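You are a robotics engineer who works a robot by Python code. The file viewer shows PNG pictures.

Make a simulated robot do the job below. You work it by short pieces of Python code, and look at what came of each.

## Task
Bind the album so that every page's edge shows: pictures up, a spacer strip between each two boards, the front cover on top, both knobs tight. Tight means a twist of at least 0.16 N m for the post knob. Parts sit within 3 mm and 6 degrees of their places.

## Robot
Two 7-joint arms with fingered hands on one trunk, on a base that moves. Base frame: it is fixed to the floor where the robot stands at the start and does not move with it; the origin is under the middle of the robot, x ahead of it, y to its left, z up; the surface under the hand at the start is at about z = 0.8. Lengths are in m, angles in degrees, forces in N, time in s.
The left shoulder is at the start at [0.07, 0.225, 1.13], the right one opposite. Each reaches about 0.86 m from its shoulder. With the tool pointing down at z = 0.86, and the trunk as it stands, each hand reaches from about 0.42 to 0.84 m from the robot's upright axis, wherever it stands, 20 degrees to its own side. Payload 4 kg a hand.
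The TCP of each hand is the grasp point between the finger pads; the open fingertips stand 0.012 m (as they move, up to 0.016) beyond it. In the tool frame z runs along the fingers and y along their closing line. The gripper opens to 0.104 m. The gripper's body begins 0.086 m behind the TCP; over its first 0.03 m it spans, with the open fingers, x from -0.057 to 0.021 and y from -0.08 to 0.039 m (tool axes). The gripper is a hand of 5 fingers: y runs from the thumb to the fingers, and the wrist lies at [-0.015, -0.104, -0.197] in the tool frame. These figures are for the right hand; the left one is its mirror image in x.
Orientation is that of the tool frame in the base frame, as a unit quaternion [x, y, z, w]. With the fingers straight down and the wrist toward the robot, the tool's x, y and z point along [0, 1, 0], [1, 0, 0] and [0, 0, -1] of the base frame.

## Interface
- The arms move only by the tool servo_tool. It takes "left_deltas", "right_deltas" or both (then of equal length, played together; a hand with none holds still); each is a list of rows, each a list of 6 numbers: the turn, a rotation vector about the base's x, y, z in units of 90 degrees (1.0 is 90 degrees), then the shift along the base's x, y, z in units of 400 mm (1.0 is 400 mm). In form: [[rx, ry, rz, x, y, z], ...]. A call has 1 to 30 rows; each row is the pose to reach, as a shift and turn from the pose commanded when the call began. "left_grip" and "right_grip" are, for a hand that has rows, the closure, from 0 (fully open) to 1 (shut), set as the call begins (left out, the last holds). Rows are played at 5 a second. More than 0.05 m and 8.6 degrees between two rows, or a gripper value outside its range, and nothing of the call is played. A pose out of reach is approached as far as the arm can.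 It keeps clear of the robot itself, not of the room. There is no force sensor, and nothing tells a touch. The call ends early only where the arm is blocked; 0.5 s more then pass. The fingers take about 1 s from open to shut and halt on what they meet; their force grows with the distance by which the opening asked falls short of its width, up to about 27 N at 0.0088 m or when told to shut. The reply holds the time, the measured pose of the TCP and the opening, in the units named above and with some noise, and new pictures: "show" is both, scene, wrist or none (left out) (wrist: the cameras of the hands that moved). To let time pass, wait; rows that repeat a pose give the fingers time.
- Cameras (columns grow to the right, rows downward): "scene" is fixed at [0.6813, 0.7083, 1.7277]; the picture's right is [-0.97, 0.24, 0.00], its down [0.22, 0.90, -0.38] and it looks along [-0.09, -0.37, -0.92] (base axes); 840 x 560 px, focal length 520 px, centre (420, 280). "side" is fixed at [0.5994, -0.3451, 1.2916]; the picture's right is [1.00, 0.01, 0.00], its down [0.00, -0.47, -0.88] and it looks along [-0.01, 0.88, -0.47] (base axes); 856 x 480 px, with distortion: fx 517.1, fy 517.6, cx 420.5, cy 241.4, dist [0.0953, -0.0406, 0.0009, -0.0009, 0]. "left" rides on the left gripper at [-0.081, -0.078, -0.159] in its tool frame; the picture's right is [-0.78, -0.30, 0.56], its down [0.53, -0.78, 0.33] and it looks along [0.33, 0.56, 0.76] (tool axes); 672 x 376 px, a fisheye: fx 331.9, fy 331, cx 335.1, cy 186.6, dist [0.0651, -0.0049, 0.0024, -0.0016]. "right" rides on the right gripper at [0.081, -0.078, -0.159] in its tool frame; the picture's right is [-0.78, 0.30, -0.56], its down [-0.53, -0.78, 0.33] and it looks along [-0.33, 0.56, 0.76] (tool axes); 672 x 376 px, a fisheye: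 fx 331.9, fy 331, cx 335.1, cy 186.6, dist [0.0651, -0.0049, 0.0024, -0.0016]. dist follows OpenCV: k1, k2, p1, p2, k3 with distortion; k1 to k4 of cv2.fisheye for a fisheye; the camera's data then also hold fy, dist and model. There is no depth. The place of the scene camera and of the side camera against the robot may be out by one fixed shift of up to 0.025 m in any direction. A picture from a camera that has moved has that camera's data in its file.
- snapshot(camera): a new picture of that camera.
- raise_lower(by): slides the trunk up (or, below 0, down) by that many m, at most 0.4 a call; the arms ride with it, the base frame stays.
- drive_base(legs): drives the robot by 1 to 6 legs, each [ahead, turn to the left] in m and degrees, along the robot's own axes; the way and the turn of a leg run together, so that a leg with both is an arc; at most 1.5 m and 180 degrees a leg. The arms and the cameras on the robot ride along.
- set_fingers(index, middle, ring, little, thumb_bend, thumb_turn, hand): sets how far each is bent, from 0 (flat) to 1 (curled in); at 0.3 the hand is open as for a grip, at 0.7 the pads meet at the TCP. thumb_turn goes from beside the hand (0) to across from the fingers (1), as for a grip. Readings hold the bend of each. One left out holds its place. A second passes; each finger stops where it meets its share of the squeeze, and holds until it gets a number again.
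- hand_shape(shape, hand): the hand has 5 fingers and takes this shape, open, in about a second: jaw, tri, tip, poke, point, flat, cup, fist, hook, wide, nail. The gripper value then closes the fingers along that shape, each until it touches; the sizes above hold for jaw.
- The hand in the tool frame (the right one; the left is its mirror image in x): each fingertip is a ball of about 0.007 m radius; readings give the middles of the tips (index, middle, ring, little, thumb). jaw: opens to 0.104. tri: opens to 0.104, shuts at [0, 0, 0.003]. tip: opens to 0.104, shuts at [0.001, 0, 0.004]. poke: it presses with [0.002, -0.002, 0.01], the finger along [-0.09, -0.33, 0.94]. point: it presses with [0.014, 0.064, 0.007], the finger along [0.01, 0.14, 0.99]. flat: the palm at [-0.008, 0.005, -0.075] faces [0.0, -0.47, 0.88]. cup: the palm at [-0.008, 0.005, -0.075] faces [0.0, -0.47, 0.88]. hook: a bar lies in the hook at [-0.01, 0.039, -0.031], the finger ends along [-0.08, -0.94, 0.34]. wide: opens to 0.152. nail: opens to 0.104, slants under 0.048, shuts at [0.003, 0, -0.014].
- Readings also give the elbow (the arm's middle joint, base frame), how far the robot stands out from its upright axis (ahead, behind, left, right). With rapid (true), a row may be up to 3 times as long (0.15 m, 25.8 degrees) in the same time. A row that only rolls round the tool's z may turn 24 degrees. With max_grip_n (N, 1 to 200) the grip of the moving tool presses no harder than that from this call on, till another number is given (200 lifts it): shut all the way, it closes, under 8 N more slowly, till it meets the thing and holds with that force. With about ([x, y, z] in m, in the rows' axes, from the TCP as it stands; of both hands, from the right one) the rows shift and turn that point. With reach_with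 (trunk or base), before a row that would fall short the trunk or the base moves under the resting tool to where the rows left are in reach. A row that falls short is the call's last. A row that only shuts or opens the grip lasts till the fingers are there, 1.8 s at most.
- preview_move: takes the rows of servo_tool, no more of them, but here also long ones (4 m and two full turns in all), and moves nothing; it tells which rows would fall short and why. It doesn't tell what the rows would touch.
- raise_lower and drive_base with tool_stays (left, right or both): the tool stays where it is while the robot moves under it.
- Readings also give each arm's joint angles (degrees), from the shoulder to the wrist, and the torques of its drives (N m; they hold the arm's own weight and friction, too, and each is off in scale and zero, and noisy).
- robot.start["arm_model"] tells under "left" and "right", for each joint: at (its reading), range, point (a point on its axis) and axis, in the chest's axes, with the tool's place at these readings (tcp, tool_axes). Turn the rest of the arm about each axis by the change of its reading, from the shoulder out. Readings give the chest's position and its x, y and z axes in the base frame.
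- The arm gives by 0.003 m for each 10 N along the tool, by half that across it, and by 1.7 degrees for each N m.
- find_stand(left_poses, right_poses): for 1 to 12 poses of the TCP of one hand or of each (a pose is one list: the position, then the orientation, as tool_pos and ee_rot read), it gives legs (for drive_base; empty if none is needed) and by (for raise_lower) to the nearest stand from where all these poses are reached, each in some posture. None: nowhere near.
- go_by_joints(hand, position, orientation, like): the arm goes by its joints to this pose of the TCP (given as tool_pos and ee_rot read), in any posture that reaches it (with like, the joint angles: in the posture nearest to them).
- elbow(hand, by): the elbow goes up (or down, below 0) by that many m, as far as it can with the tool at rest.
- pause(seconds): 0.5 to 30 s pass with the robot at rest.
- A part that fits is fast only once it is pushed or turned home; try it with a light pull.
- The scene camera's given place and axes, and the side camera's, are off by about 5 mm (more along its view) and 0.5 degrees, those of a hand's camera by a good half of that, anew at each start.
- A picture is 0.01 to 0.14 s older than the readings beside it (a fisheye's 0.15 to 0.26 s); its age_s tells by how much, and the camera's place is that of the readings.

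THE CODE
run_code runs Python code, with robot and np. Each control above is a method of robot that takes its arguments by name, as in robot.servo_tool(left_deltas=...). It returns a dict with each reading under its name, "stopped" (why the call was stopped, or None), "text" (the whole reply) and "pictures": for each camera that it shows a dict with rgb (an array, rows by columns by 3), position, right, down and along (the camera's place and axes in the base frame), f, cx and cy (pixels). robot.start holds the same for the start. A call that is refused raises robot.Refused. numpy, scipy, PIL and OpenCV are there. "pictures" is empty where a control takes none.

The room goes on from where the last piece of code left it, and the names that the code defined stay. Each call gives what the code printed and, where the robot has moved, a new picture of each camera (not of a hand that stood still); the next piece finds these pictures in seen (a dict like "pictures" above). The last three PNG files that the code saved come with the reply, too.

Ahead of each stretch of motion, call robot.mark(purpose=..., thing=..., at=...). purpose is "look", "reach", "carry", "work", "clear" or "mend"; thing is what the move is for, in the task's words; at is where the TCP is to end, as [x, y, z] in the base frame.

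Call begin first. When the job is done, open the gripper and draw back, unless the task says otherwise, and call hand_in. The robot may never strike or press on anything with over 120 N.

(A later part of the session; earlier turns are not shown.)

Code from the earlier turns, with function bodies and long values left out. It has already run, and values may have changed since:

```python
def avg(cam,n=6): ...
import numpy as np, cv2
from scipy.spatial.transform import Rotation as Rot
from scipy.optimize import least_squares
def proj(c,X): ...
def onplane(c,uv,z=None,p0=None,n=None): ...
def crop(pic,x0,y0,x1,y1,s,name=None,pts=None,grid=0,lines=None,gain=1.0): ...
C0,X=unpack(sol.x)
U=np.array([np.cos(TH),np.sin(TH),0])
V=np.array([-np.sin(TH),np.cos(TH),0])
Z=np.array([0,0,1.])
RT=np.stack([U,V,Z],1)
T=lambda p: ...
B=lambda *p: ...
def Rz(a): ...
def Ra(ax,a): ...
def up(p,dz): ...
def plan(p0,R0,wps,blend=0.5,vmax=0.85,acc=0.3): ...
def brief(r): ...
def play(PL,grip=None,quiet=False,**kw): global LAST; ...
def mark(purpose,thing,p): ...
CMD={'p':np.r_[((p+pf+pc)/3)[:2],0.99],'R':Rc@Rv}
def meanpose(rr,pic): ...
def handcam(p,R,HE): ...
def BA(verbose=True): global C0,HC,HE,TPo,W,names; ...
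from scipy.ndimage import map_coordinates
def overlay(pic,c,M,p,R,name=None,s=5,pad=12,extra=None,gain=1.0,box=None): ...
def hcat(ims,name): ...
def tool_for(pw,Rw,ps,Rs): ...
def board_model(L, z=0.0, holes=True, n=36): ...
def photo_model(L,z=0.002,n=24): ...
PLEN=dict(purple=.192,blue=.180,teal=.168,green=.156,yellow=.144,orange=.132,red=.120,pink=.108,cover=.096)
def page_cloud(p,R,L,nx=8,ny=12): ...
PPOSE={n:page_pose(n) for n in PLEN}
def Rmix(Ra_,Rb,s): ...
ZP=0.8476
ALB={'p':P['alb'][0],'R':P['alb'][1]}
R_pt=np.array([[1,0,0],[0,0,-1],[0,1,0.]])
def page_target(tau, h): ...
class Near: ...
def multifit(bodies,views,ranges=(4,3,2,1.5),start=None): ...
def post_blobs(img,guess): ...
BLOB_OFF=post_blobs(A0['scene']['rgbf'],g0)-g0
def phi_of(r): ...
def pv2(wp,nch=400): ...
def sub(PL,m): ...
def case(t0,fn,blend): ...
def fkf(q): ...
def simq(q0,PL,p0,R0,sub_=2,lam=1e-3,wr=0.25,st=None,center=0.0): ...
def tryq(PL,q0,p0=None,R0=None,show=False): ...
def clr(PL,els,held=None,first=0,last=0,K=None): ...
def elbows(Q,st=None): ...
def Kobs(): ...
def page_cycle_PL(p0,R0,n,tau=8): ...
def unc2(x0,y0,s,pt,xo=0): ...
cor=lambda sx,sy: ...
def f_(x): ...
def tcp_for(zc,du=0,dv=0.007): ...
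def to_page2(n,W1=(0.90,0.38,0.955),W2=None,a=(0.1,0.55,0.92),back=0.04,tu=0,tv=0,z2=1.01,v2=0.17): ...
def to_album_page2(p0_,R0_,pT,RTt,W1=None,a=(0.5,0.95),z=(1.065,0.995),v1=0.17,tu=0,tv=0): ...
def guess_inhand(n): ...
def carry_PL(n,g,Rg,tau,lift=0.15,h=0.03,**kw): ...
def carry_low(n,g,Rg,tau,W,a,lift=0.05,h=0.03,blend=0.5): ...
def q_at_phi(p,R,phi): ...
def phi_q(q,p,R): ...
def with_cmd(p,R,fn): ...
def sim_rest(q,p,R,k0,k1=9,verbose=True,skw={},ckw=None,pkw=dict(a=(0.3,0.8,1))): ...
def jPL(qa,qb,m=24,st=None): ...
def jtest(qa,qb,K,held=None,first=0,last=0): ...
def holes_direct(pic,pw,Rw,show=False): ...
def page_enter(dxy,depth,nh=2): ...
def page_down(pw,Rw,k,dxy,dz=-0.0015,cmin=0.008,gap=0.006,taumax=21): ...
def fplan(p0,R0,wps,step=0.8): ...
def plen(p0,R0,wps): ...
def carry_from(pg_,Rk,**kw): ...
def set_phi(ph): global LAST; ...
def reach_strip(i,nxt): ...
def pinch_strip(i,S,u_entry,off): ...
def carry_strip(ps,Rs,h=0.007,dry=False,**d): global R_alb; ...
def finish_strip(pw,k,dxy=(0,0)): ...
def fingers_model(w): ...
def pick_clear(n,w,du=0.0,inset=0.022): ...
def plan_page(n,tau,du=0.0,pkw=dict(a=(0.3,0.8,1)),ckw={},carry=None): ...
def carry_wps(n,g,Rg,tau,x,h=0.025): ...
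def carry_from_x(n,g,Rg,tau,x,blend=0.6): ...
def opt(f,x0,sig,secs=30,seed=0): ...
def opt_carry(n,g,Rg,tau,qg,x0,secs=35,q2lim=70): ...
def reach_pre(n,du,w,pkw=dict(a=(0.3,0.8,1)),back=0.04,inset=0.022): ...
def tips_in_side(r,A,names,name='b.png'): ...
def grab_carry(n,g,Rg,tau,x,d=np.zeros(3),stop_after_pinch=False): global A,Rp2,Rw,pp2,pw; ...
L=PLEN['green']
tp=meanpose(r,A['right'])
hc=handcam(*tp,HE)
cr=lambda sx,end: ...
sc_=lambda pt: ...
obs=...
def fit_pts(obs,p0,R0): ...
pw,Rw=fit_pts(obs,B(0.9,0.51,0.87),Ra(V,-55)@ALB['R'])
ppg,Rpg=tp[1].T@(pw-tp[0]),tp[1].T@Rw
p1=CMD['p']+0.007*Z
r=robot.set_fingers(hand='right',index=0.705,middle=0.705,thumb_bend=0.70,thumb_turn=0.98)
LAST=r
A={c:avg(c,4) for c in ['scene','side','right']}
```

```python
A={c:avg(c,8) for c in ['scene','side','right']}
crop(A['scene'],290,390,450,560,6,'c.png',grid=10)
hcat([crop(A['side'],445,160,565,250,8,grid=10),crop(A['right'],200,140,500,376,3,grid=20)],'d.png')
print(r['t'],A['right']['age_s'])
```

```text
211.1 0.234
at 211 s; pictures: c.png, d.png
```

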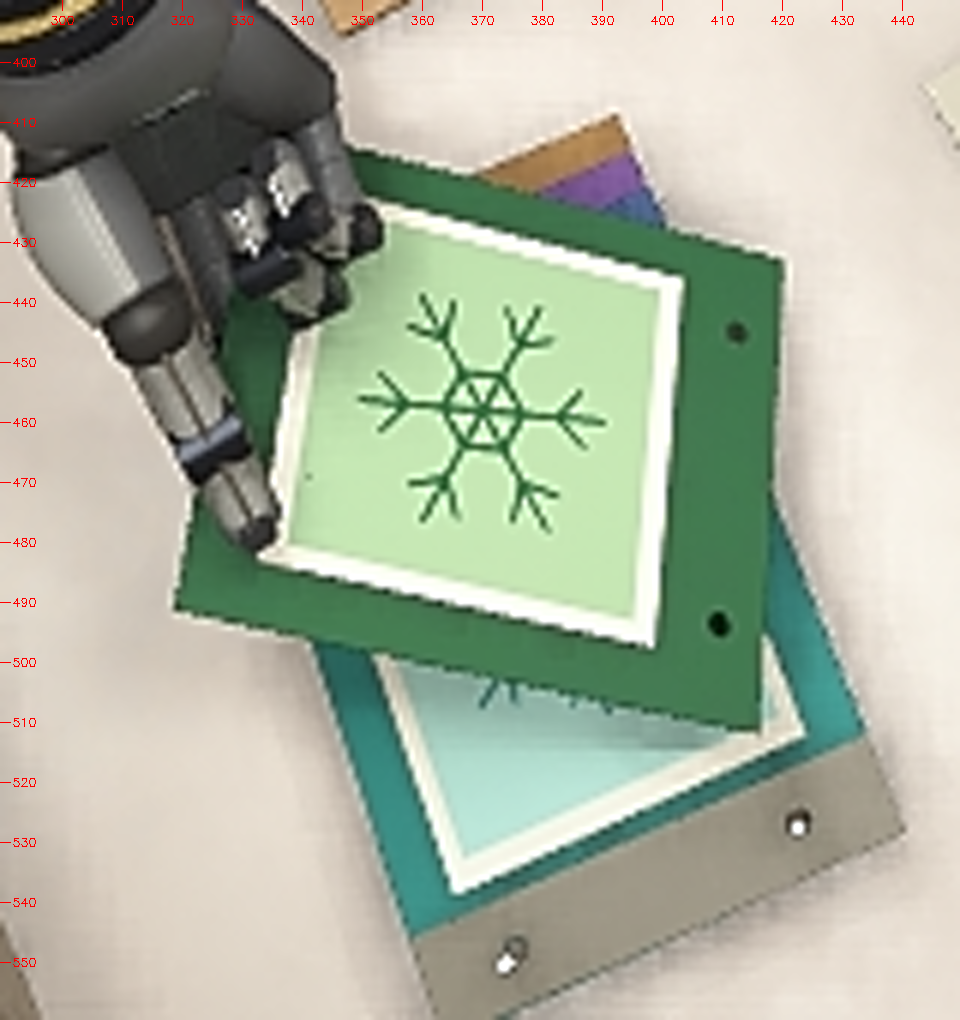

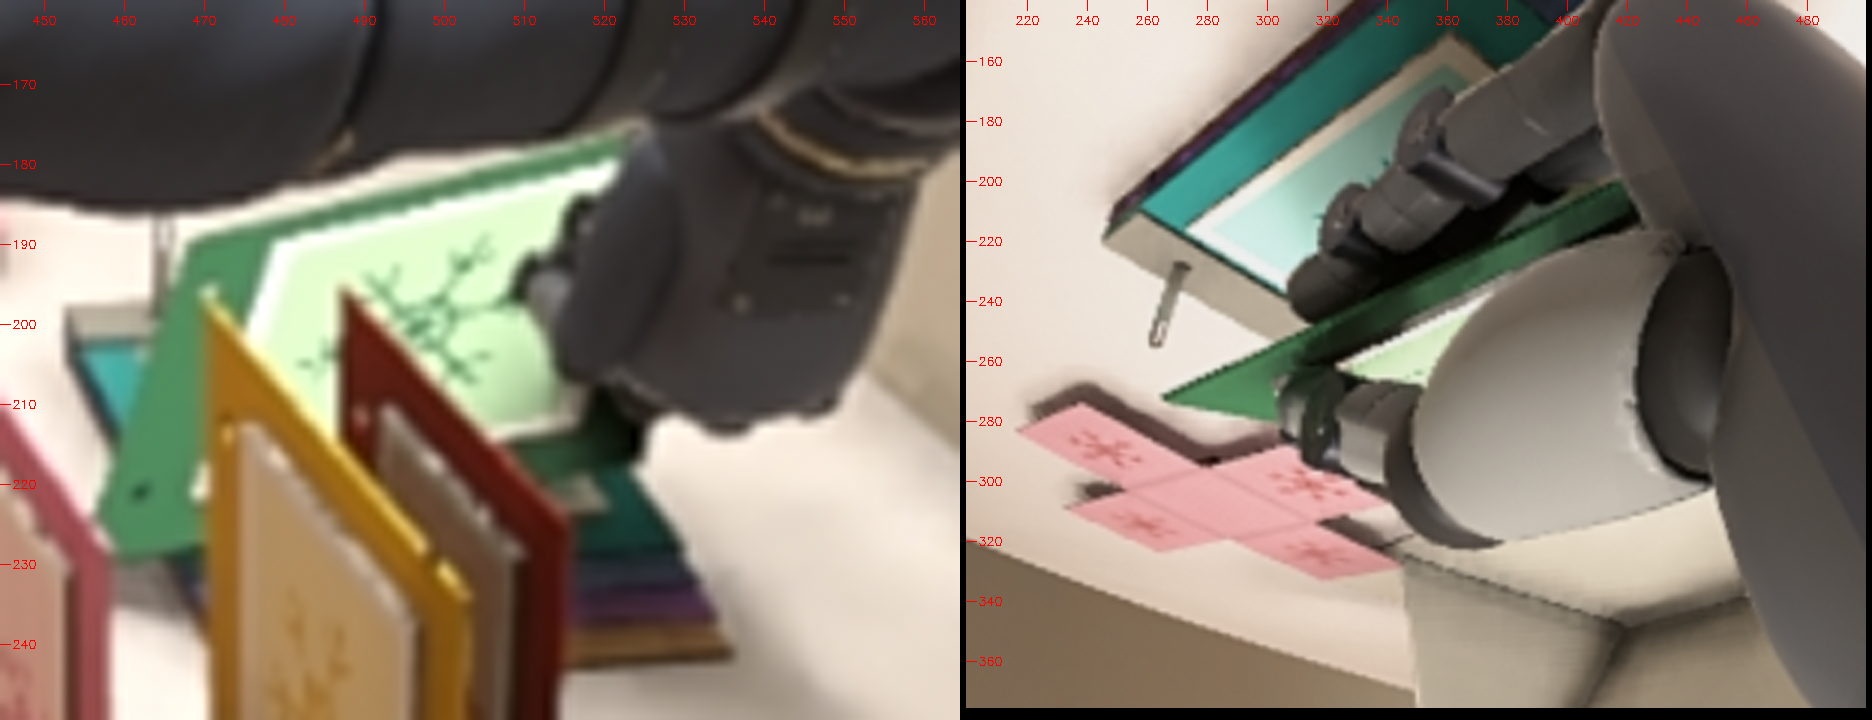

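```python
tp=meanpose(r,A['right']); hc=handcam(*tp,HE); sc_=lambda pt: unc2(290,390,6,pt); sd_=lambda pt: unc2(445,160,8,pt)
obs=[(C0['scene'],cr(1,0),sc_((174,608))),(C0['scene'],cr(-1,1),sc_((785,260))),(C0['scene'],cr(1,1),sc_((762,734))),
(C0['scene'],np.array([.04,0,0]),sc_((719,624))),(C0['scene'],np.array([-.04,0,0]),sc_((737,333))),(C0['side'],np.array([-.04,0,0]),sd_((141,492))),(C0['side'],cr(1,1),sd_((190,240))),(C0['side'],cr(1,0),sd_((645,118))),(hc,cr(1,0),unc2(200,140,3,(1161,399),966))]
pw,Rw=fit_pts(obs,B(0.81,0.42,0.85),Rz(55)@ALB['R'])
def show_page(pw,Rw,r,tp):
    print('corners',np.round([T(pw+Rw@cr(a,b)) for a,b in [(-1,0),(-1,1),(1,1),(1,0)]],3).tolist())
    ppg,Rpg=tp[1].T@(pw-tp[0]),tp[1].T@Rw; print('in hand',ppg,'axes in tool',np.round(Rpg.T,2).tolist())
    print('tips in page frame',np.round((np.array(r['right_fingertips'])-ppg)@Rpg,4).tolist()); return ppg,Rpg
ppg,Rpg=show_page(pw,Rw,r,tp)
X=onplane(C0['scene'],post_blobs(A['scene']['rgbf'],[sc_((798,826)),sc_((506,961))])-BLOB_OFF,z=ZP); print(T(X),np.degrees(np.arctan2(*T(X[1]-X[0])[[1,0]])))
M=np.r_[board_model(L),photo_model(L)]
hcat([overlay(A['scene'],C0['scene'],M,pw,Rw,s=5,box=(290,390,450,560)),overlay(A['side'],C0['side'],M,pw,Rw,s=7,box=(445,160,565,250))],'c.png')
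```

```text
[ 3.   0.7 -0.1 -0.   0.3  0.2  0.8  0.3  0.4  0.  -0.4  0.6 -0.7  1.   8.4 -1.5  0.6  0.1]
corners [[0.888, 0.317, 0.873], [0.781, 0.409, 0.807], [0.846, 0.514, 0.849], [0.953, 0.421, 0.915]]
in hand [-0.1051  0.059   0.0584] axes in tool [[0.43, -0.5, 0.75], [-0.7, 0.35, 0.63], [-0.57, -0.8, -0.19]]
tips in page frame [[0.0328, -0.1296, -0.0123], [0.0264, -0.1173, -0.0072], [-0.0269, -0.1551, 0.0288], [-0.0345, -0.1504, 0.0373], [0.0395, -0.1329, 0.0034]]
[[0.8488 0.5373 0.8476]
 [0.9286 0.5285 0.8476]] -6.254304062863634
at 211 s; pictures: c.png
```

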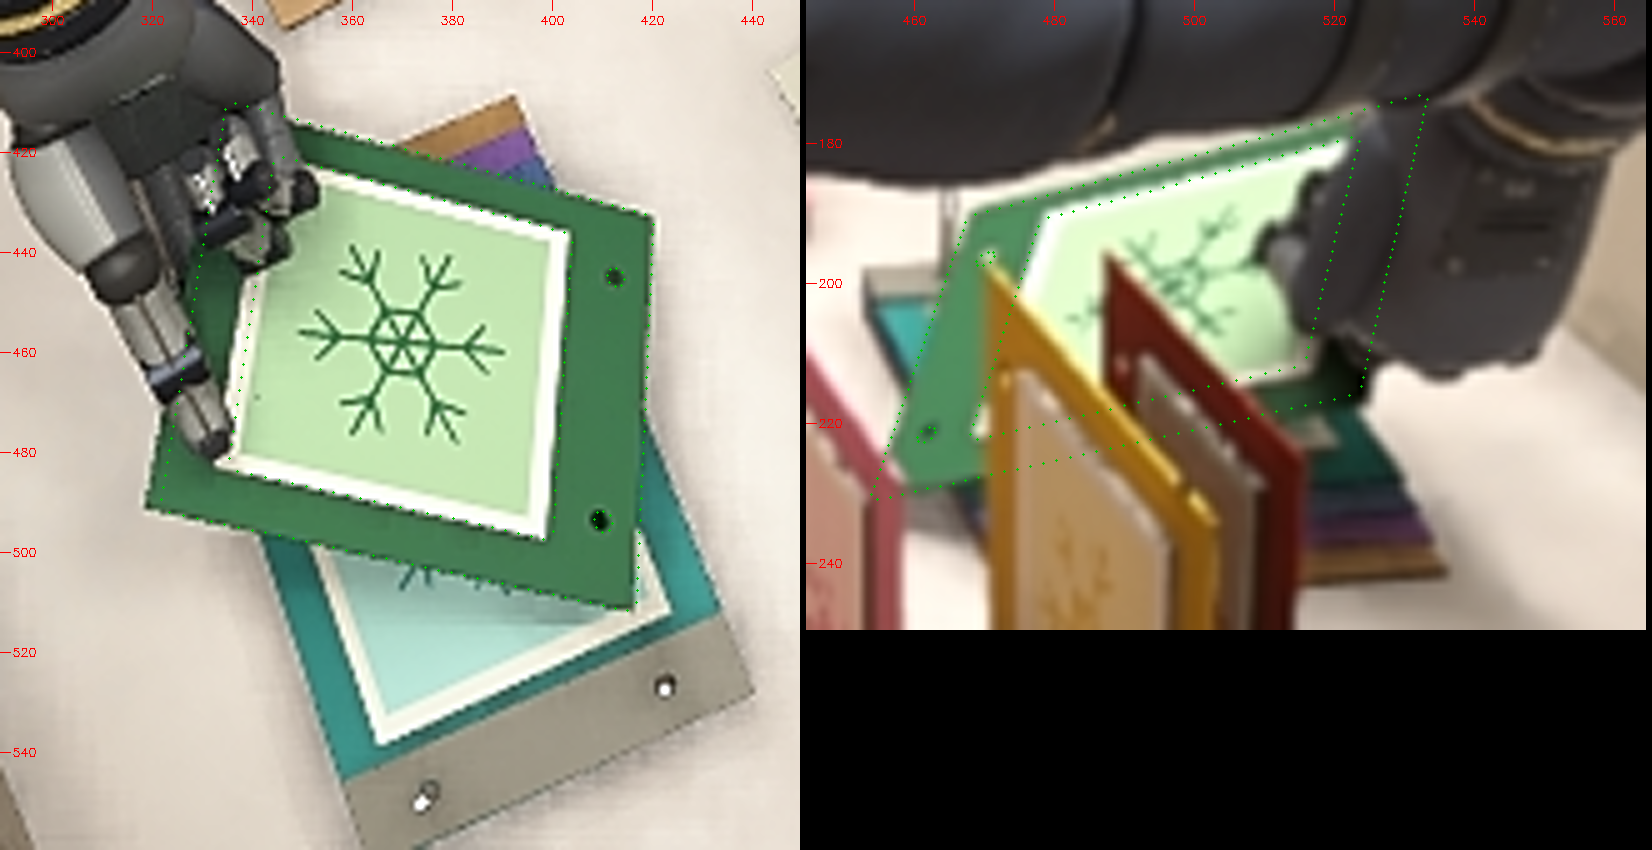

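```python
obs2=obs[:7]+obs[8:]+[(C0['side'],np.array([-.05,0.031-L,0.0023]),sd_((578,430))),(C0['side'],np.array([.05,-.018,0.0023]),sd_((274,245)))]
pw,Rw=fit_pts(obs2,pw,Rw); ppg,Rpg=show_page(pw,Rw,r,tp)
msc=[np.array([(290,390),(347,390),(356,430),(345,447),(335,450),(338,484),(325,484),(290,440)])]
msd=[np.array([(469,194),(486,208),(486,193),(516,224),(516,260),(469,260)]),np.array([(440,150),(570,150),(570,215),(524,220),(508,192),(524,175),(440,186)]),np.array([(440,205),(459,228),(459,260),(440,260)])]
mh=[np.array([(300,262),(345,268),(370,236),(420,212),(420,190),(672,100),(672,376),(300,376)]),np.array([(306,232),(322,205),(400,140),(420,190),(315,250)])]
P,info=multifit({'tool':(*tp,[.0015]*3+[.12]*3),'part':(pw,Rw,[.002]*3+[2,2,2])},[(Near(A['scene']['rgbf']),C0['scene'],M,'part',msc,0.25),(Near(A['side']['rgbf']),C0['side'],M,'part',msd,0.35),(Near(A['right']['rgbf']),'tool',board_model(L,holes=False),'part',mh,0.6)],ranges=(2.5,2,1.5,1.2))
print(info); pw,Rw=P['part']; ppg,Rpg=show_page(pw,Rw,r,P['tool'])
ALB['p']=np.r_[X.mean(0)[:2],ALB['p'][2]]; ALB['R']=Rz(-6.25)@RT
G=page_cloud(pw,Rw,L,60,70)-0.001*Rw[:,2]; Ga=(G-ALB['p'])@ALB['R']; on=(np.abs(Ga[:,0])<0.065)&(Ga[:,1]>0.013-0.168)
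print('lowest over teal',G[on,2].min(),'lowest',G[:,2].min())
hcat([overlay(A['scene'],C0['scene'],M,pw,Rw,s=5,box=(290,390,450,560)),overlay(A['side'],C0['side'],M,pw,Rw,s=7,box=(445,160,565,250))],'c.png')
```

```text
[ 1.4 -0.5 -0.7  0.2 -0.4 -0.2  0.1  0.  -0.2  0.1  0.2  0.1 -0.1 -0.6 -0.  -0.4 -0.1 -0.9 -0.2 -0.5]
corners [[0.89, 0.315, 0.871], [0.782, 0.409, 0.808], [0.847, 0.513, 0.853], [0.954, 0.419, 0.916]]
in hand [-0.1043  0.0568  0.0574] axes in tool [[0.43, -0.52, 0.74], [-0.7, 0.33, 0.63], [-0.57, -0.79, -0.22]]
tips in page frame [[0.0334, -0.1274, -0.0122], [0.0269, -0.1152, -0.0072], [-0.0251, -0.1529, 0.0307], [-0.0326, -0.1482, 0.0393], [0.0405, -0.1304, 0.0035]]
[(191, 192, 0.2, 0.22), (108, 117, 0.25, 0.04), (19, 28, 0.49, 0.07)]
corners [[0.891, 0.315, 0.87], [0.782, 0.409, 0.81], [0.847, 0.513, 0.853], [0.956, 0.419, 0.913]]
in hand [-0.1039  0.0537  0.058 ] axes in tool [[0.44, -0.51, 0.74], [-0.71, 0.31, 0.63], [-0.55, -0.8, -0.22]]
tips in page frame [[0.0314, -0.1268, -0.0117], [0.0249, -0.1144, -0.007], [-0.0276, -0.1516, 0.0308], [-0.0352, -0.1467, 0.0391], [0.0383, -0.1295, 0.0041]]
lowest over teal 0.8217310662949129 lowest 0.8078958320683451
at 211 s; pictures: c.png
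```

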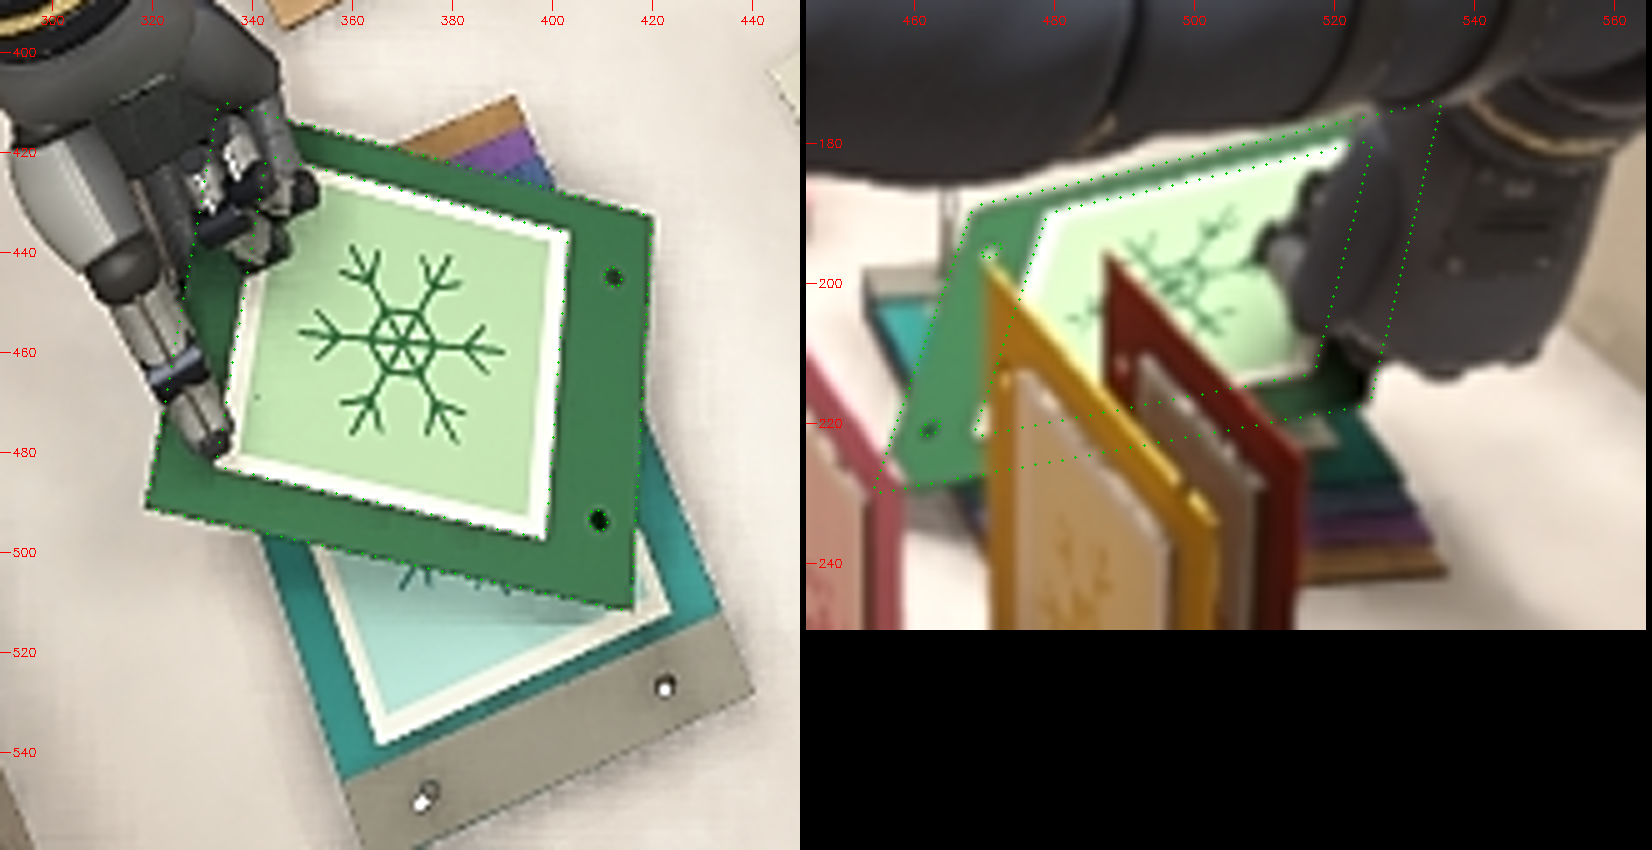

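```python
As={c:avg(c,10) for c in ('scene','side')}
# rail tops of the outer slot: brightness profiles across the rails in both fixed cameras
def prof(cam,v,z,us):
    uv=proj(C0[cam],np.array([B(u,v,z) for u in us])); return map_coordinates(As[cam]['rgbf'].mean(-1),[uv[:,1],uv[:,0]],order=3)
us=np.arange(0.818,0.850,0.0005)
for z in (0.828,0.8255):
  for cam,vs in (('scene',np.linspace(0.20,0.275,16)),('side',np.linspace(0.10,0.14,12))):
    pr=np.mean([prof(cam,v,z,us) for v in vs],0); pk=[round(us[i],4) for i in range(1,len(us)-1) if pr[i]>pr[i-1] and pr[i]>=pr[i+1]]; print(z,cam,pk,np.round(pr[::2]).astype(int).tolist())
print(np.round([T(PPOSE['teal'][0]+PPOSE['teal'][1]@np.array([x,0,-0.001])) for x in (-.065,-.045,.065)],4))
```

```text
0.828 scene [np.float64(0.828), np.float64(0.833), np.float64(0.838), np.float64(0.8425)] [114, 112, 110, 107, 104, 101, 93, 91, 115, 149, 165, 152, 114, 84, 85, 91, 81, 79, 119, 168, 180, 161, 137, 133, 141, 142, 139, 139, 141, 143, 145, 148, 150]
0.828 side [np.float64(0.8215), np.float64(0.829), np.float64(0.8395)] [50, 50, 49, 49, 49, 47, 49, 61, 91, 127, 153, 159, 144, 110, 72, 46, 40, 54, 85, 122, 150, 162, 162, 160, 158, 158, 159, 161, 164, 174, 188, 201, 208]
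0.8255 scene [np.float64(0.828), np.float64(0.833), np.float64(0.838), np.float64(0.8425)] [113, 112, 110, 107, 104, 101, 93, 93, 118, 152, 166, 152, 113, 83, 84, 90, 80, 79, 121, 170, 181, 162, 136, 132, 140, 142, 139, 139, 141, 143, 145, 148, 150]
0.8255 side [np.float64(0.819), np.float64(0.8235), np.float64(0.8305), np.float64(0.8415)] [50, 51, 50, 50, 50, 50, 50, 48, 50, 64, 94, 130, 153, 158, 142, 108, 71, 46, 41, 56, 87, 123, 150, 161, 161, 159, 157, 157, 158, 159, 163, 173, 187]
[[0.837  0.2703 0.808 ]
 [0.8357 0.2703 0.828 ]
 [0.8286 0.2703 0.9377]]
at 211 s; pictures: none, as the robot has not moved
```

```python
def stand_pose(u,v,zb,lean=0.0):   # middle of the hinge edge at (u,v,zb); lean>0: top toward +U
    R=Ra(V,lean)@np.stack([V,-Z,-U],1); return B(u,v,zb)-R@np.array([0,0.013,-0.001]),R
ppg,Rpg=P['tool'][1].T@(pw-P['tool'][0]),P['tool'][1].T@Rw
held=page_cloud(ppg,Rpg,L,8,8); K_=Kobs()
pH,RH=tool_for(*stand_pose(0.833,0.215,0.840,3),ppg,Rpg); print(T(pH),np.degrees(Rot.from_matrix(RH@CMD['R'].T).magnitude()))
p0,R0=CMD['p'],CMD['R']
wp=[(up(p0,0.035),R0,0.25),(B(0.915,0.36,0.99),Rmix(R0,RH,0.6),0.45),(pH+0.035*U+0.02*Z+0.02*V,RH,0.45),(pH+0.01*Z,RH,0.3),(pH,RH,0.2)]
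PL=plan(p0,R0,wp,blend=0.35); rs_=tryq(PL,LAST['right_joint angles']); o=rs_[1][0]; c=clr(PL,elbows(o),held,0,0,K_)
print(len(PL),[np.round(x[0][-1]).astype(int).tolist() for x in rs_],'maxq2',[round(x[0][:,1].max()) for x in rs_],{k_:v for k_,v in c.items() if v[0]<0.05})
for (p,R),q in list(zip(PL,o))[::2]:
    H=T(p+held@R.T); print(np.round(T(p),3),np.round(q),'low',np.round(H[np.argmin(H[:,2])],3),'umin',round(H[:,0].min(),3))
```

```text
[0.8407 0.2446 0.98  ] 67.3653868599735
24 [[27, 110, -60, 112, 55, -17, 134], [28, 110, -60, 112, 55, -17, 133], [27, 110, -60, 112, 55, -17, 134]] maxq2 [110, 110, 110] {'hand-rack': (0.031, 23), 'hand-wall': (0.026, 0), 'held-rack': (0.013, 23), 'held-posts': (0.025, 0)}
[0.929 0.402 0.904] [ 39.  56. -31.  55. 103. -72. 108.] low [0.784 0.412 0.818] umin 0.784
[0.929 0.401 0.929] [ 40.  58. -31.  59. 102. -73. 111.] low [0.785 0.408 0.84 ] umin 0.785
[0.926 0.393 0.944] [ 39.  62. -31.  66.  99. -70. 111.] low [0.792 0.39  0.842] umin 0.792
[0.923 0.385 0.955] [ 37.  65. -32.  72.  96. -67. 111.] low [0.801 0.37  0.839] umin 0.801
[0.921 0.378 0.966] [ 36.  69. -32.  77.  93. -65. 111.] low [0.813 0.35  0.839] umin 0.813
[0.918 0.37  0.977] [ 35.  72. -32.  83.  89. -62. 111.] low [0.825 0.33  0.841] umin 0.825
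[0.915 0.361 0.987] [ 33.  76. -32.  88.  85. -58. 111.] low [0.839 0.309 0.845] umin 0.839
[0.907 0.339 0.992] [ 29.  83. -33.  93.  83. -52. 111.] low [0.847 0.275 0.847] umin 0.847
[0.896 0.313 0.995] [ 23.  92. -36.  99.  82. -41. 112.] low [0.855 0.237 0.849] umin 0.855
[0.884 0.286 0.998] [ 21. 100. -41. 104.  78. -30. 115.] low [0.862 0.2   0.854] umin 0.862
[0.865 0.26  0.996] [ 22. 108. -50. 109.  67. -21. 123.] low [0.856 0.166 0.856] umin 0.856
[0.845 0.247 0.985] [ 26. 110. -58. 112.  58. -18. 131.] low [0.837 0.152 0.845] umin 0.837
at 211 s; pictures: none, as the robot has not moved
```

```python
pS,RS=stand_pose(0.8315,0.215,0.808,10)
gT=pS+RS@np.array([0.0,0.013-L+0.022,0]); RgT=np.stack([RS[:,0],-RS[:,2],RS[:,1]],1); print(T(gT))
ppn=np.array([0,-0.004,L-0.035]); Rpn=R_pt
pT,RTt=tool_for(*page_target(8,0.025),ppn,Rpn)
for ph in (65,45,35):
    q=q_at_phi(p0,R0,ph); o,e=simq(q,PL,p0,R0,lam=0.02,center=0.008); c=clr(PL,elbows(o),held,0,0,K_); print(ph,np.round(o[-1]),round(o[:,1].max()),{k_:v for k_,v in c.items() if v[0]<0.05 and k_.startswith('arm')})
    w2=[(pH-0.032*Z,RH),(pH+0.03*Z,RH),(gT-0.045*RgT[:,2],RgT),(gT,RgT)]; P2=fplan(pH,RH,w2); o,e=simq(o[-1],P2,pH,RH,lam=0.02,center=0.008); print('   pick',np.round(o[-1]),round(o[:,1].max()),e)
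    w3=[(gT-0.035*RgT[:,2],RgT),(B(0.91,0.27,0.99),Rmix(RgT,RTt,0.35)),(B(0.90,0.38,0.94),Rmix(RgT,RTt,0.9)),(pT,RTt)]; P3=fplan(gT,RgT,w3); o,e=simq(o[-1],P3,gT,RgT,lam=0.02,center=0.008); c=clr(P3,elbows(o),page_cloud(ppn,Rpn,L,6,6),2,0,K_); print('   place',np.round(o[-1]),round(o[:,1].max()),e,{k_:v for k_,v in c.items() if v[0]<0.04})
```

```text
[0.8538 0.215  0.9401]
65 [ 26. 110. -59. 113.  52. -18. 137.] 110 {}
   pick [-19. 113. -14. 101.  79. -37.  62.] 119 0.0005118209790849617
   place [-66. 113.  24.  88. 164. -26.  92.] 115 0.0378601534121474 {'hand-rack': (0.016, 18), 'held-rack': (0.018, 2), 'held-posts': (0.024, 18)}
45 [-28.  53.  41. 113.  56. -65.  90.] 69 {}
   pick [-30.  86.  22. 101.  64. -64.  51.] 87 2.894266678273346e-05
   place [-66. 113.  24.  87. 164. -26.  92.] 115 0.03737090283689221 {'hand-rack': (0.016, 18), 'held-rack': (0.018, 2), 'held-posts': (0.024, 18)}
35 [-21.  48.  40. 113.  54. -70.  85.] 59 {'arm-rack': (0.039, 0)}
   pick [-19.  82.  14. 101.  62. -67.  49.] 85 7.302669814951812e-05
   place [-66. 113.  24.  87. 164. -26.  92.] 115 0.03750568683061813 {'hand-rack': (0.016, 18), 'held-rack': (0.018, 2), 'held-posts': (0.024, 18)}
at 211 s; pictures: none, as the robot has not moved
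```

```python
mark('mend','green page',pH)
r=robot.set_fingers(hand='right',index=0.72,middle=0.71,thumb_bend=0.715); LAST=r; brief(r)
print([r['right_fingertips'][j] for j in (0,1,4)],r['right_bend'])
A={c:avg(c,4) for c in ['scene','side','right']}
hcat([crop(A['scene'],290,390,450,560,4),crop(A['side'],445,160,565,250,6),crop(A['right'],180,160,420,376,3)],'e.png')
```

```text
t 212.0 stop None tcp [0.9286 0.4012 0.8971] err mm [-0.4 -0.9 -0.2] deg [-0.4  0.   0.4] w 0.0 q [ 39.  55. -32.  54. 103. -71. 107.] elbow [0.621 0.129 1.075] chest z 1.217
[[0.0054, 0.0061, 0.0043], [-0.0082, 0.0102, 0.0051], [0.0031, -0.0082, 0.0031]] [0.7, 0.67, 1.0, 1.0, 0.69, 1.0]
at 212 s; pictures: scene, side
```

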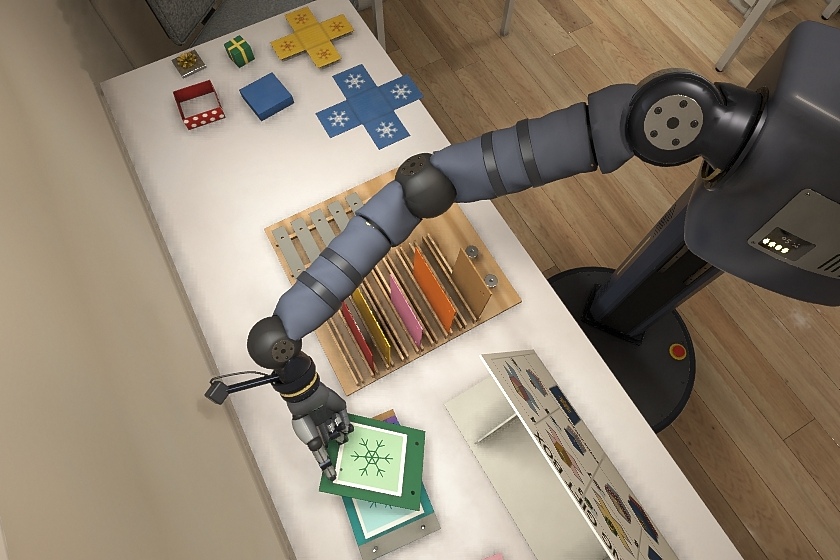

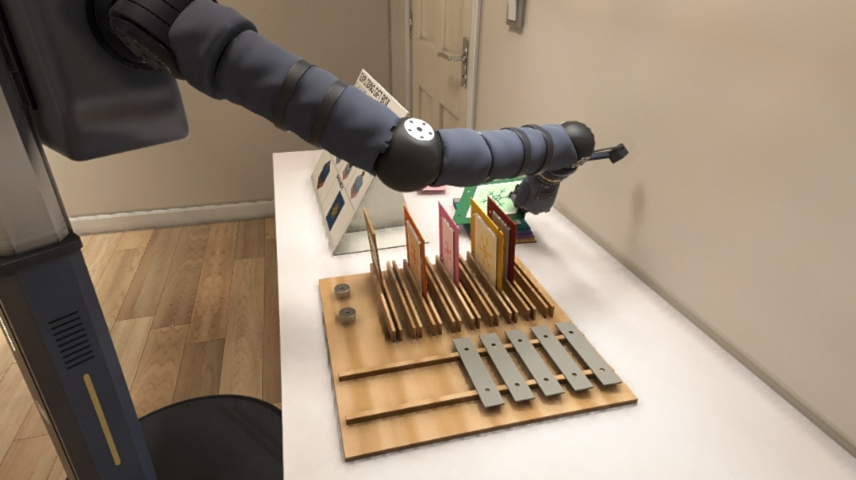

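```python
A={c:avg(c,6) for c in ['scene','side','right']}; tp=meanpose(r,A['right'])
def fit_free(A,r,pw,Rw,msc,msd,sig=(.003,6),coarse=(10,7,5,3),piv=None,hand=False,cams=('scene','side')):
    tp=meanpose(r,A['right']); piv=Rw.T@(tp[0]-pw) if piv is None else piv; sh=lambda M_: np.c_[M_[:,:3]-piv,M_[:,3:]]
    Mo=board_model(L,holes=False,n=30); Mp=np.r_[board_model(L),photo_model(L)]; ms=dict(scene=msc,side=msd)
    bod={'part':(pw+Rw@piv,Rw,[sig[0]]*3+[sig[1]]*3)}
    def lk(c):
        im=A[c]['rgbf']; s_=im.sum(-1)+30; gch=im[...,1]/s_-0.5*(im[...,0]+im[...,2])/s_; w=np.clip((gch-0.05)/0.05,0,1)*np.clip((im[...,1]-im[...,2]-0.12*im[...,1])/8,0,1); return np.repeat(w[...,None]*200,3,-1)
    P,info=multifit(bod,[(lk(c),C0[c],sh(Mo),'part',ms[c],0.5) for c in cams],ranges=coarse)
    P,info=multifit(bod,[(Near(A[c]['rgbf']),C0[c],sh(Mp),'part',ms[c],0.3) for c in cams],ranges=(2,1.5,1.2),start=P); print(info)
    return P['part'][0]-P['part'][1]@piv,P['part'][1],tp
pw,Rw,tp=fit_free(A,r,pw,Rw,msc,msd); ppg,Rpg=show_page(pw,Rw,r,tp)
hcat([overlay(A['scene'],C0['scene'],M,pw,Rw,s=5,box=(290,390,450,560)),overlay(A['side'],C0['side'],M,pw,Rw,s=7,box=(445,160,565,250))],'c.png')
```

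```text
[(131, 151, 0.22, -0.27), (50, 66, 0.35, -0.02)]
corners [[0.897, 0.323, 0.846], [0.779, 0.421, 0.818], [0.842, 0.515, 0.882], [0.959, 0.416, 0.911]]
in hand [-0.1089  0.0398  0.0605] axes in tool [[0.41, -0.65, 0.64], [-0.78, 0.11, 0.62], [-0.47, -0.75, -0.46]]
tips in page frame [[0.0332, -0.1274, -0.0029], [0.0254, -0.1159, 0.0001], [-0.0169, -0.1474, 0.0516], [-0.0236, -0.1414, 0.06], [0.0408, -0.128, 0.0095]]
at 212 s; pictures: c.png
```

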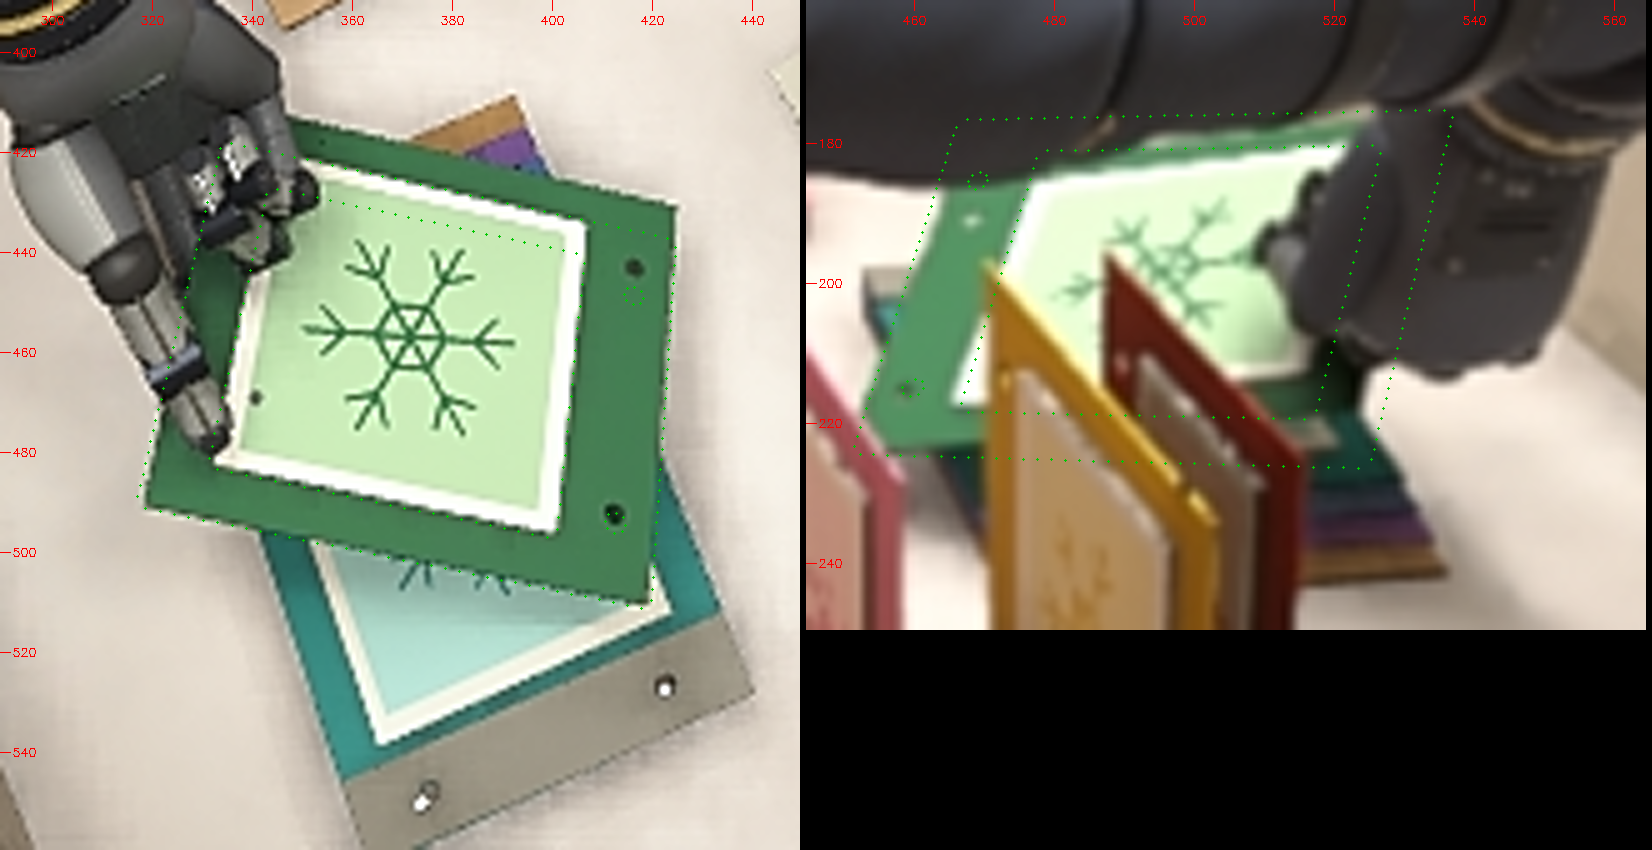

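```python
sc_=lambda pt: unc2(290,390,5,pt); sd_=lambda pt: unc2(445,160,7,pt,806)
H0,H1=np.array([-.04,0,0]),np.array([.04,0,0]); ph_=lambda sx,end: np.array([sx*.05,-.018 if end else 0.031-L,0.0023])
obs=[(C0['scene'],cr(1,0),sc_((144,509))),(C0['scene'],cr(-1,1),sc_((677,205))),(C0['scene'],cr(1,1),sc_((652,603))),(C0['scene'],H1,sc_((614,514))),(C0['scene'],H0,sc_((634,268))),
(C0['side'],H0,sd_((906,389))),(C0['side'],H1,sd_((971,221))),(C0['side'],ph_(-1,1),sd_((951,404))),(C0['side'],ph_(1,1),sd_((1037,178))),(C0['side'],ph_(-1,0),sd_((1302,374)))]
pw,Rw=fit_pts(obs,pw,Rw)
P,info=multifit({'part':(pw,Rw,[.002]*3+[2,2,2])},[(Near(A['scene']['rgbf']),C0['scene'],M,'part',msc,0.25),(Near(A['side']['rgbf']),C0['side'],M,'part',msd,0.35)],ranges=(1.5,1.2)); print(info)
pw,Rw=P['part']; ppg,Rpg=show_page(pw,Rw,r,tp)
def path_to_slot(ppg,Rpg,zb=0.842):
    pH,RH=tool_for(*stand_pose(0.833,0.215,zb,3),ppg,Rpg); p0,R0=CMD['p'],CMD['R']
    wp=[(up(p0,0.03),R0,0.3),(B(0.915,0.36,0.99),Rmix(R0,RH,0.6),0.5),(pH+0.035*U+0.02*Z+0.02*V,RH,0.5),(pH+0.008*Z+0.004*U,RH,0.3),(pH,RH,0.2)]
    return plan(p0,R0,wp,blend=0.35)
PL=path_to_slot(ppg,Rpg); held=page_cloud(ppg,Rpg,L,8,8)
for ph in (42,36):
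    rs_=tryq(PL,q_at_phi(CMD['p'],CMD['R'],ph)); o=rs_[1][0]; c=clr(PL,elbows(o),held,0,0,K_)
    print(len(PL),[np.round(x[0][-1]).astype(int).tolist() for x in rs_],'maxq2',[round(x[0][:,1].max()) for x in rs_],{k_:v for k_,v in c.items() if v[0]<0.05})
print(np.round([T(p+held@R.T)[:,2].min() for p,R in PL],3))
```

```text
[ 0.4 -0.1  0.  -0.1 -0.5  0.4  0.4 -0.1  0.2 -0.1  0.1  0.2  0.5 -0.8  0.  -0.1 -0.4  0.6  0.5  0. ]
[(190, 192, 0.18, 0.12), (115, 122, 0.18, 0.28)]
corners [[0.889, 0.316, 0.868], [0.774, 0.412, 0.824], [0.842, 0.513, 0.867], [0.957, 0.417, 0.911]]
in hand [-0.1109  0.0436  0.056 ] axes in tool [[0.46, -0.5, 0.73], [-0.75, 0.21, 0.62], [-0.47, -0.84, -0.28]]
tips in page frame [[0.0351, -0.1276, -0.0081], [0.0273, -0.116, -0.0054], [-0.0246, -0.1498, 0.0346], [-0.0325, -0.1443, 0.0423], [0.0403, -0.1297, 0.0053]]
23 [[-30, 51, 41, 116, 51, -60, 89], [-30, 51, 41, 116, 51, -60, 89], [-27, 49, 41, 116, 50, -62, 87]] maxq2 [65, 65, 65] {'hand-rack': (0.032, 22), 'hand-wall': (0.026, 0), 'arm-rack': (0.047, 0), 'held-rack': (0.015, 22), 'held-posts': (0.034, 0)}
23 [[-26, 48, 41, 116, 50, -63, 85], [-26, 47, 41, 116, 50, -63, 85], [-24, 46, 41, 116, 50, -65, 84]] maxq2 [59, 59, 59] {'hand-rack': (0.032, 22), 'hand-wall': (0.026, 0), 'arm-rack': (0.04, 0), 'held-rack': (0.015, 22), 'held-posts': (0.034, 0)}
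[0.831 0.844 0.85  0.847 0.845 0.843 0.842 0.841 0.841 0.842 0.843 0.845 0.847 0.847 0.848 0.849 0.852 0.855 0.858 0.857 0.853 0.846 0.842]
at 212 s; pictures: none, as the robot has not moved
```

```python
r=set_phi(35); print([r['right_fingertips'][j] for j in (0,1,4)],r['right_bend'])
A={c:avg(c,6) for c in ['scene','side','right']}; tp=meanpose(r,A['right'])
P,info=multifit({'part':(pw,Rw,[.002]*3+[2,2,2])},[(Near(A['scene']['rgbf']),C0['scene'],M,'part',msc,0.25)],ranges=(2,1.5,1.2)); print(info); show_page(*P['part'],r,tp)
hcat([overlay(A['scene'],C0['scene'],M,pw,Rw,s=5,box=(290,390,450,560)),overlay(A['side'],C0['side'],M,pw,Rw,s=7,box=(445,160,565,250))],'c.png')
```

```text
1 rows, joint margin 29 {'hand-wall': (0.026, 0)}
t 213.2 stop None tcp [0.9284 0.4013 0.8967] err mm [-0.6 -0.9 -0.6] deg [-0.2 -0.   0.2] w 0.0 q [ 33.  43.  -0.  54.  76. -85. 107.] elbow [0.606 0.171 1.029] chest z 1.2185
by -0.052 phi 37.0
[[0.0062, 0.0052, 0.0031], [-0.0082, 0.0102, 0.0051], [0.0031, -0.0082, 0.0031]] [0.71, 0.67, 1.0, 1.0, 0.69, 1.0]
[(191, 193, 0.17, 0.05)]
corners [[0.888, 0.316, 0.869], [0.774, 0.412, 0.825], [0.842, 0.513, 0.868], [0.957, 0.417, 0.912]]
in hand [-0.1115  0.0425  0.0554] axes in tool [[0.46, -0.5, 0.73], [-0.75, 0.21, 0.62], [-0.46, -0.84, -0.28]]
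tips in page frame [[0.035, -0.1291, -0.0087], [0.0273, -0.116, -0.0067], [-0.0247, -0.1496, 0.0333], [-0.0326, -0.1441, 0.041], [0.0403, -0.1296, 0.004]]
at 213 s; pictures: scene, side, c.png
```

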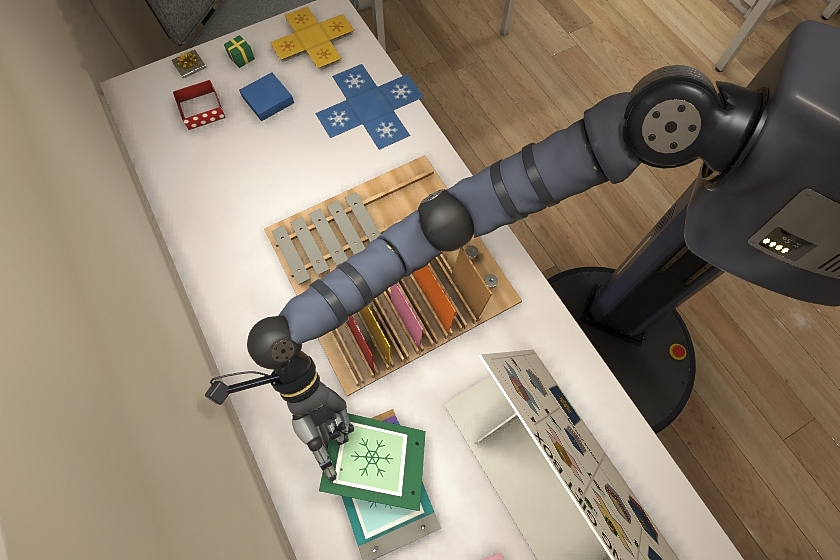

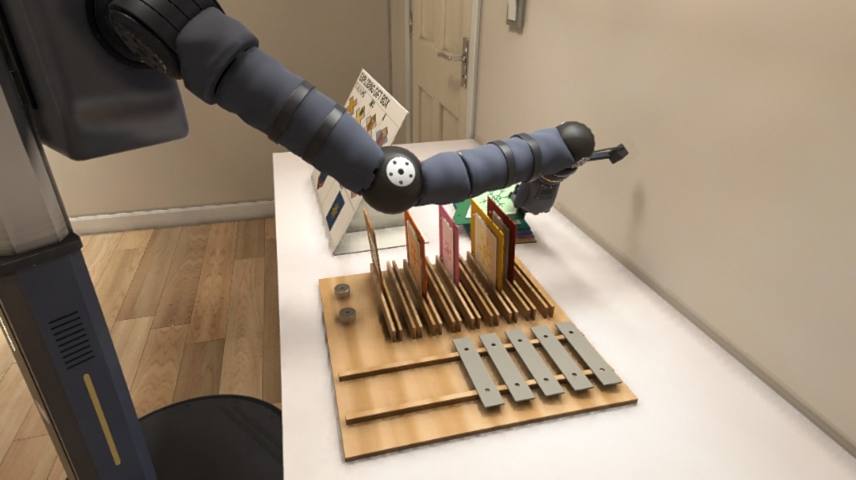

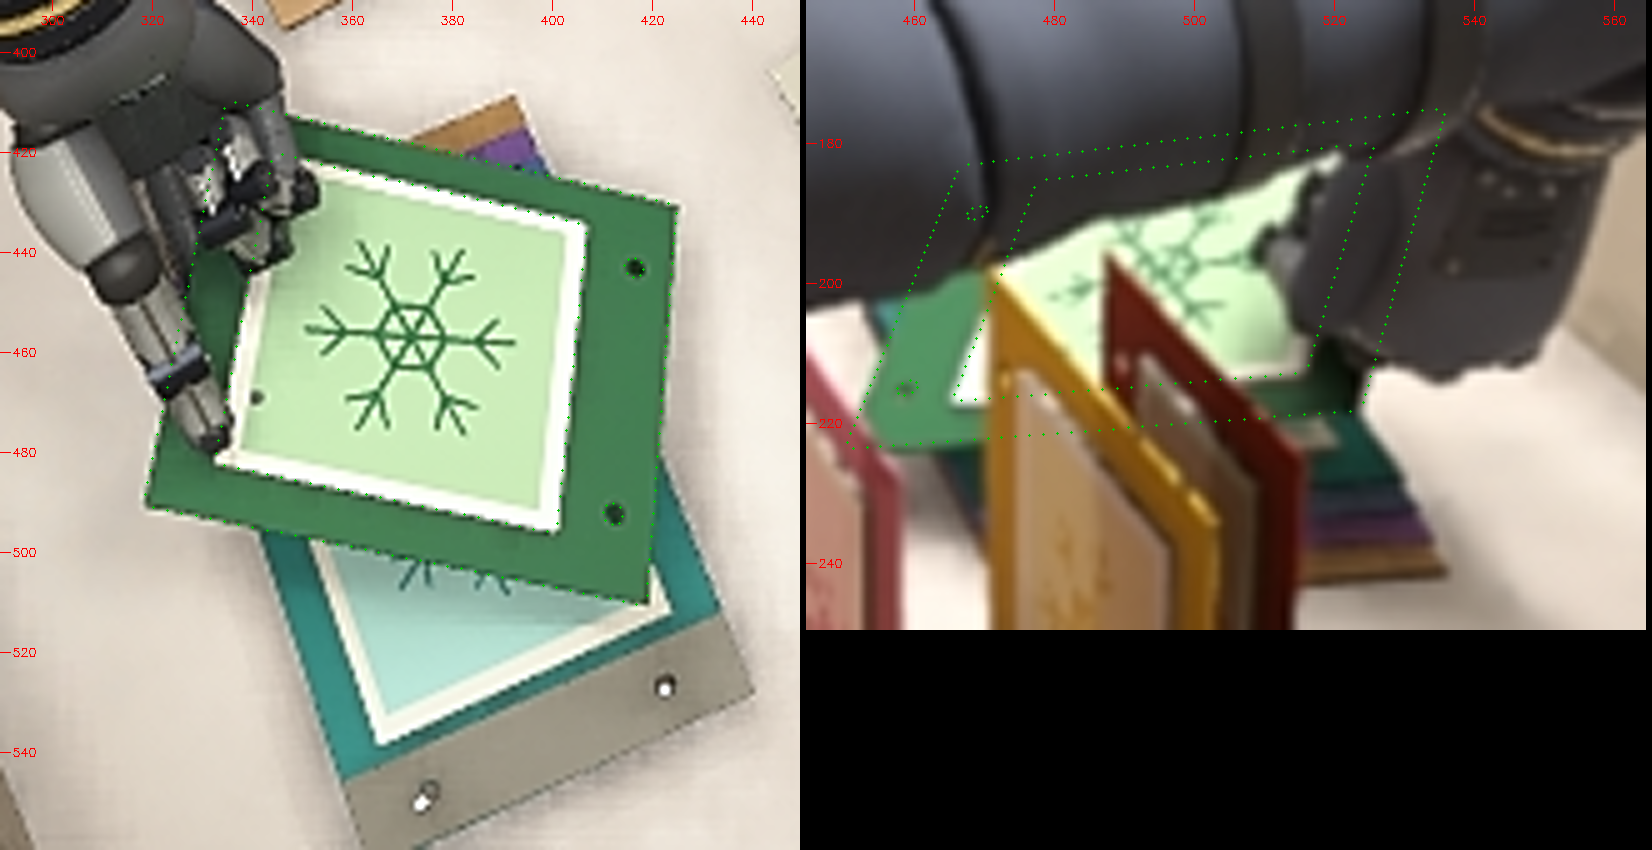

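```python
pH,RH=tool_for(*stand_pose(0.853,0.215,0.846,3),ppg,Rpg); p0,R0=CMD['p'],CMD['R']
wp=[(up(p0,0.03),R0,0.3),(B(0.915,0.36,0.995),Rmix(R0,RH,0.6),0.5),(pH+0.02*U+0.012*Z+0.025*V,RH,0.5),(pH,RH,0.3)]
PL=plan(p0,R0,wp,blend=0.35); rs_=tryq(PL,LAST['right_joint angles']); o=rs_[1][0]; c=clr(PL,elbows(o),held,0,0,K_)
print(len(PL),[np.round(x[0][-1]).astype(int).tolist() for x in rs_],{k_:v for k_,v in c.items() if v[0]<0.05})
r=play(PL+[PL[-1]]*3); print([r['right_fingertips'][j] for j in (0,1,4)],r['right_bend'])
A={c:avg(c,6) for c in ['scene','side','right']}; tp=meanpose(r,A['right']); pw,Rw=tp[0]+tp[1]@ppg,tp[1]@Rpg
hcat([overlay(A['scene'],C0['scene'],M,pw,Rw,s=5,box=(260,270,390,410)),overlay(A['side'],C0['side'],M,pw,Rw,s=6,box=(470,150,600,300))],'c.png')
```

```text
22 [[-23, 51, 39, 112, 52, -62, 84], [-23, 51, 39, 112, 52, -62, 84], [-22, 49, 39, 112, 51, -64, 83]] {'hand-rack': (0.047, 21), 'hand-wall': (0.026, 0), 'arm-rack': (0.043, 0), 'held-rack': (0.019, 21), 'held-posts': (0.034, 0)}
t 218.3 stop None tcp [0.8583 0.2477 0.9869] err mm [-0.3  0.2  0.5] deg [0.4 0.3 0. ] w 0.0 q [-23.  50.  39. 112.  52. -62.  85.] elbow [0.456 0.016 1.03 ] chest z 1.22
[[0.0062, 0.0052, 0.0031], [-0.0078, 0.0085, 0.0053], [0.0031, -0.0082, 0.0031]] [0.71, 0.67, 1.0, 1.0, 0.69, 1.0]
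at 218 s; pictures: scene, right, side, c.png
```

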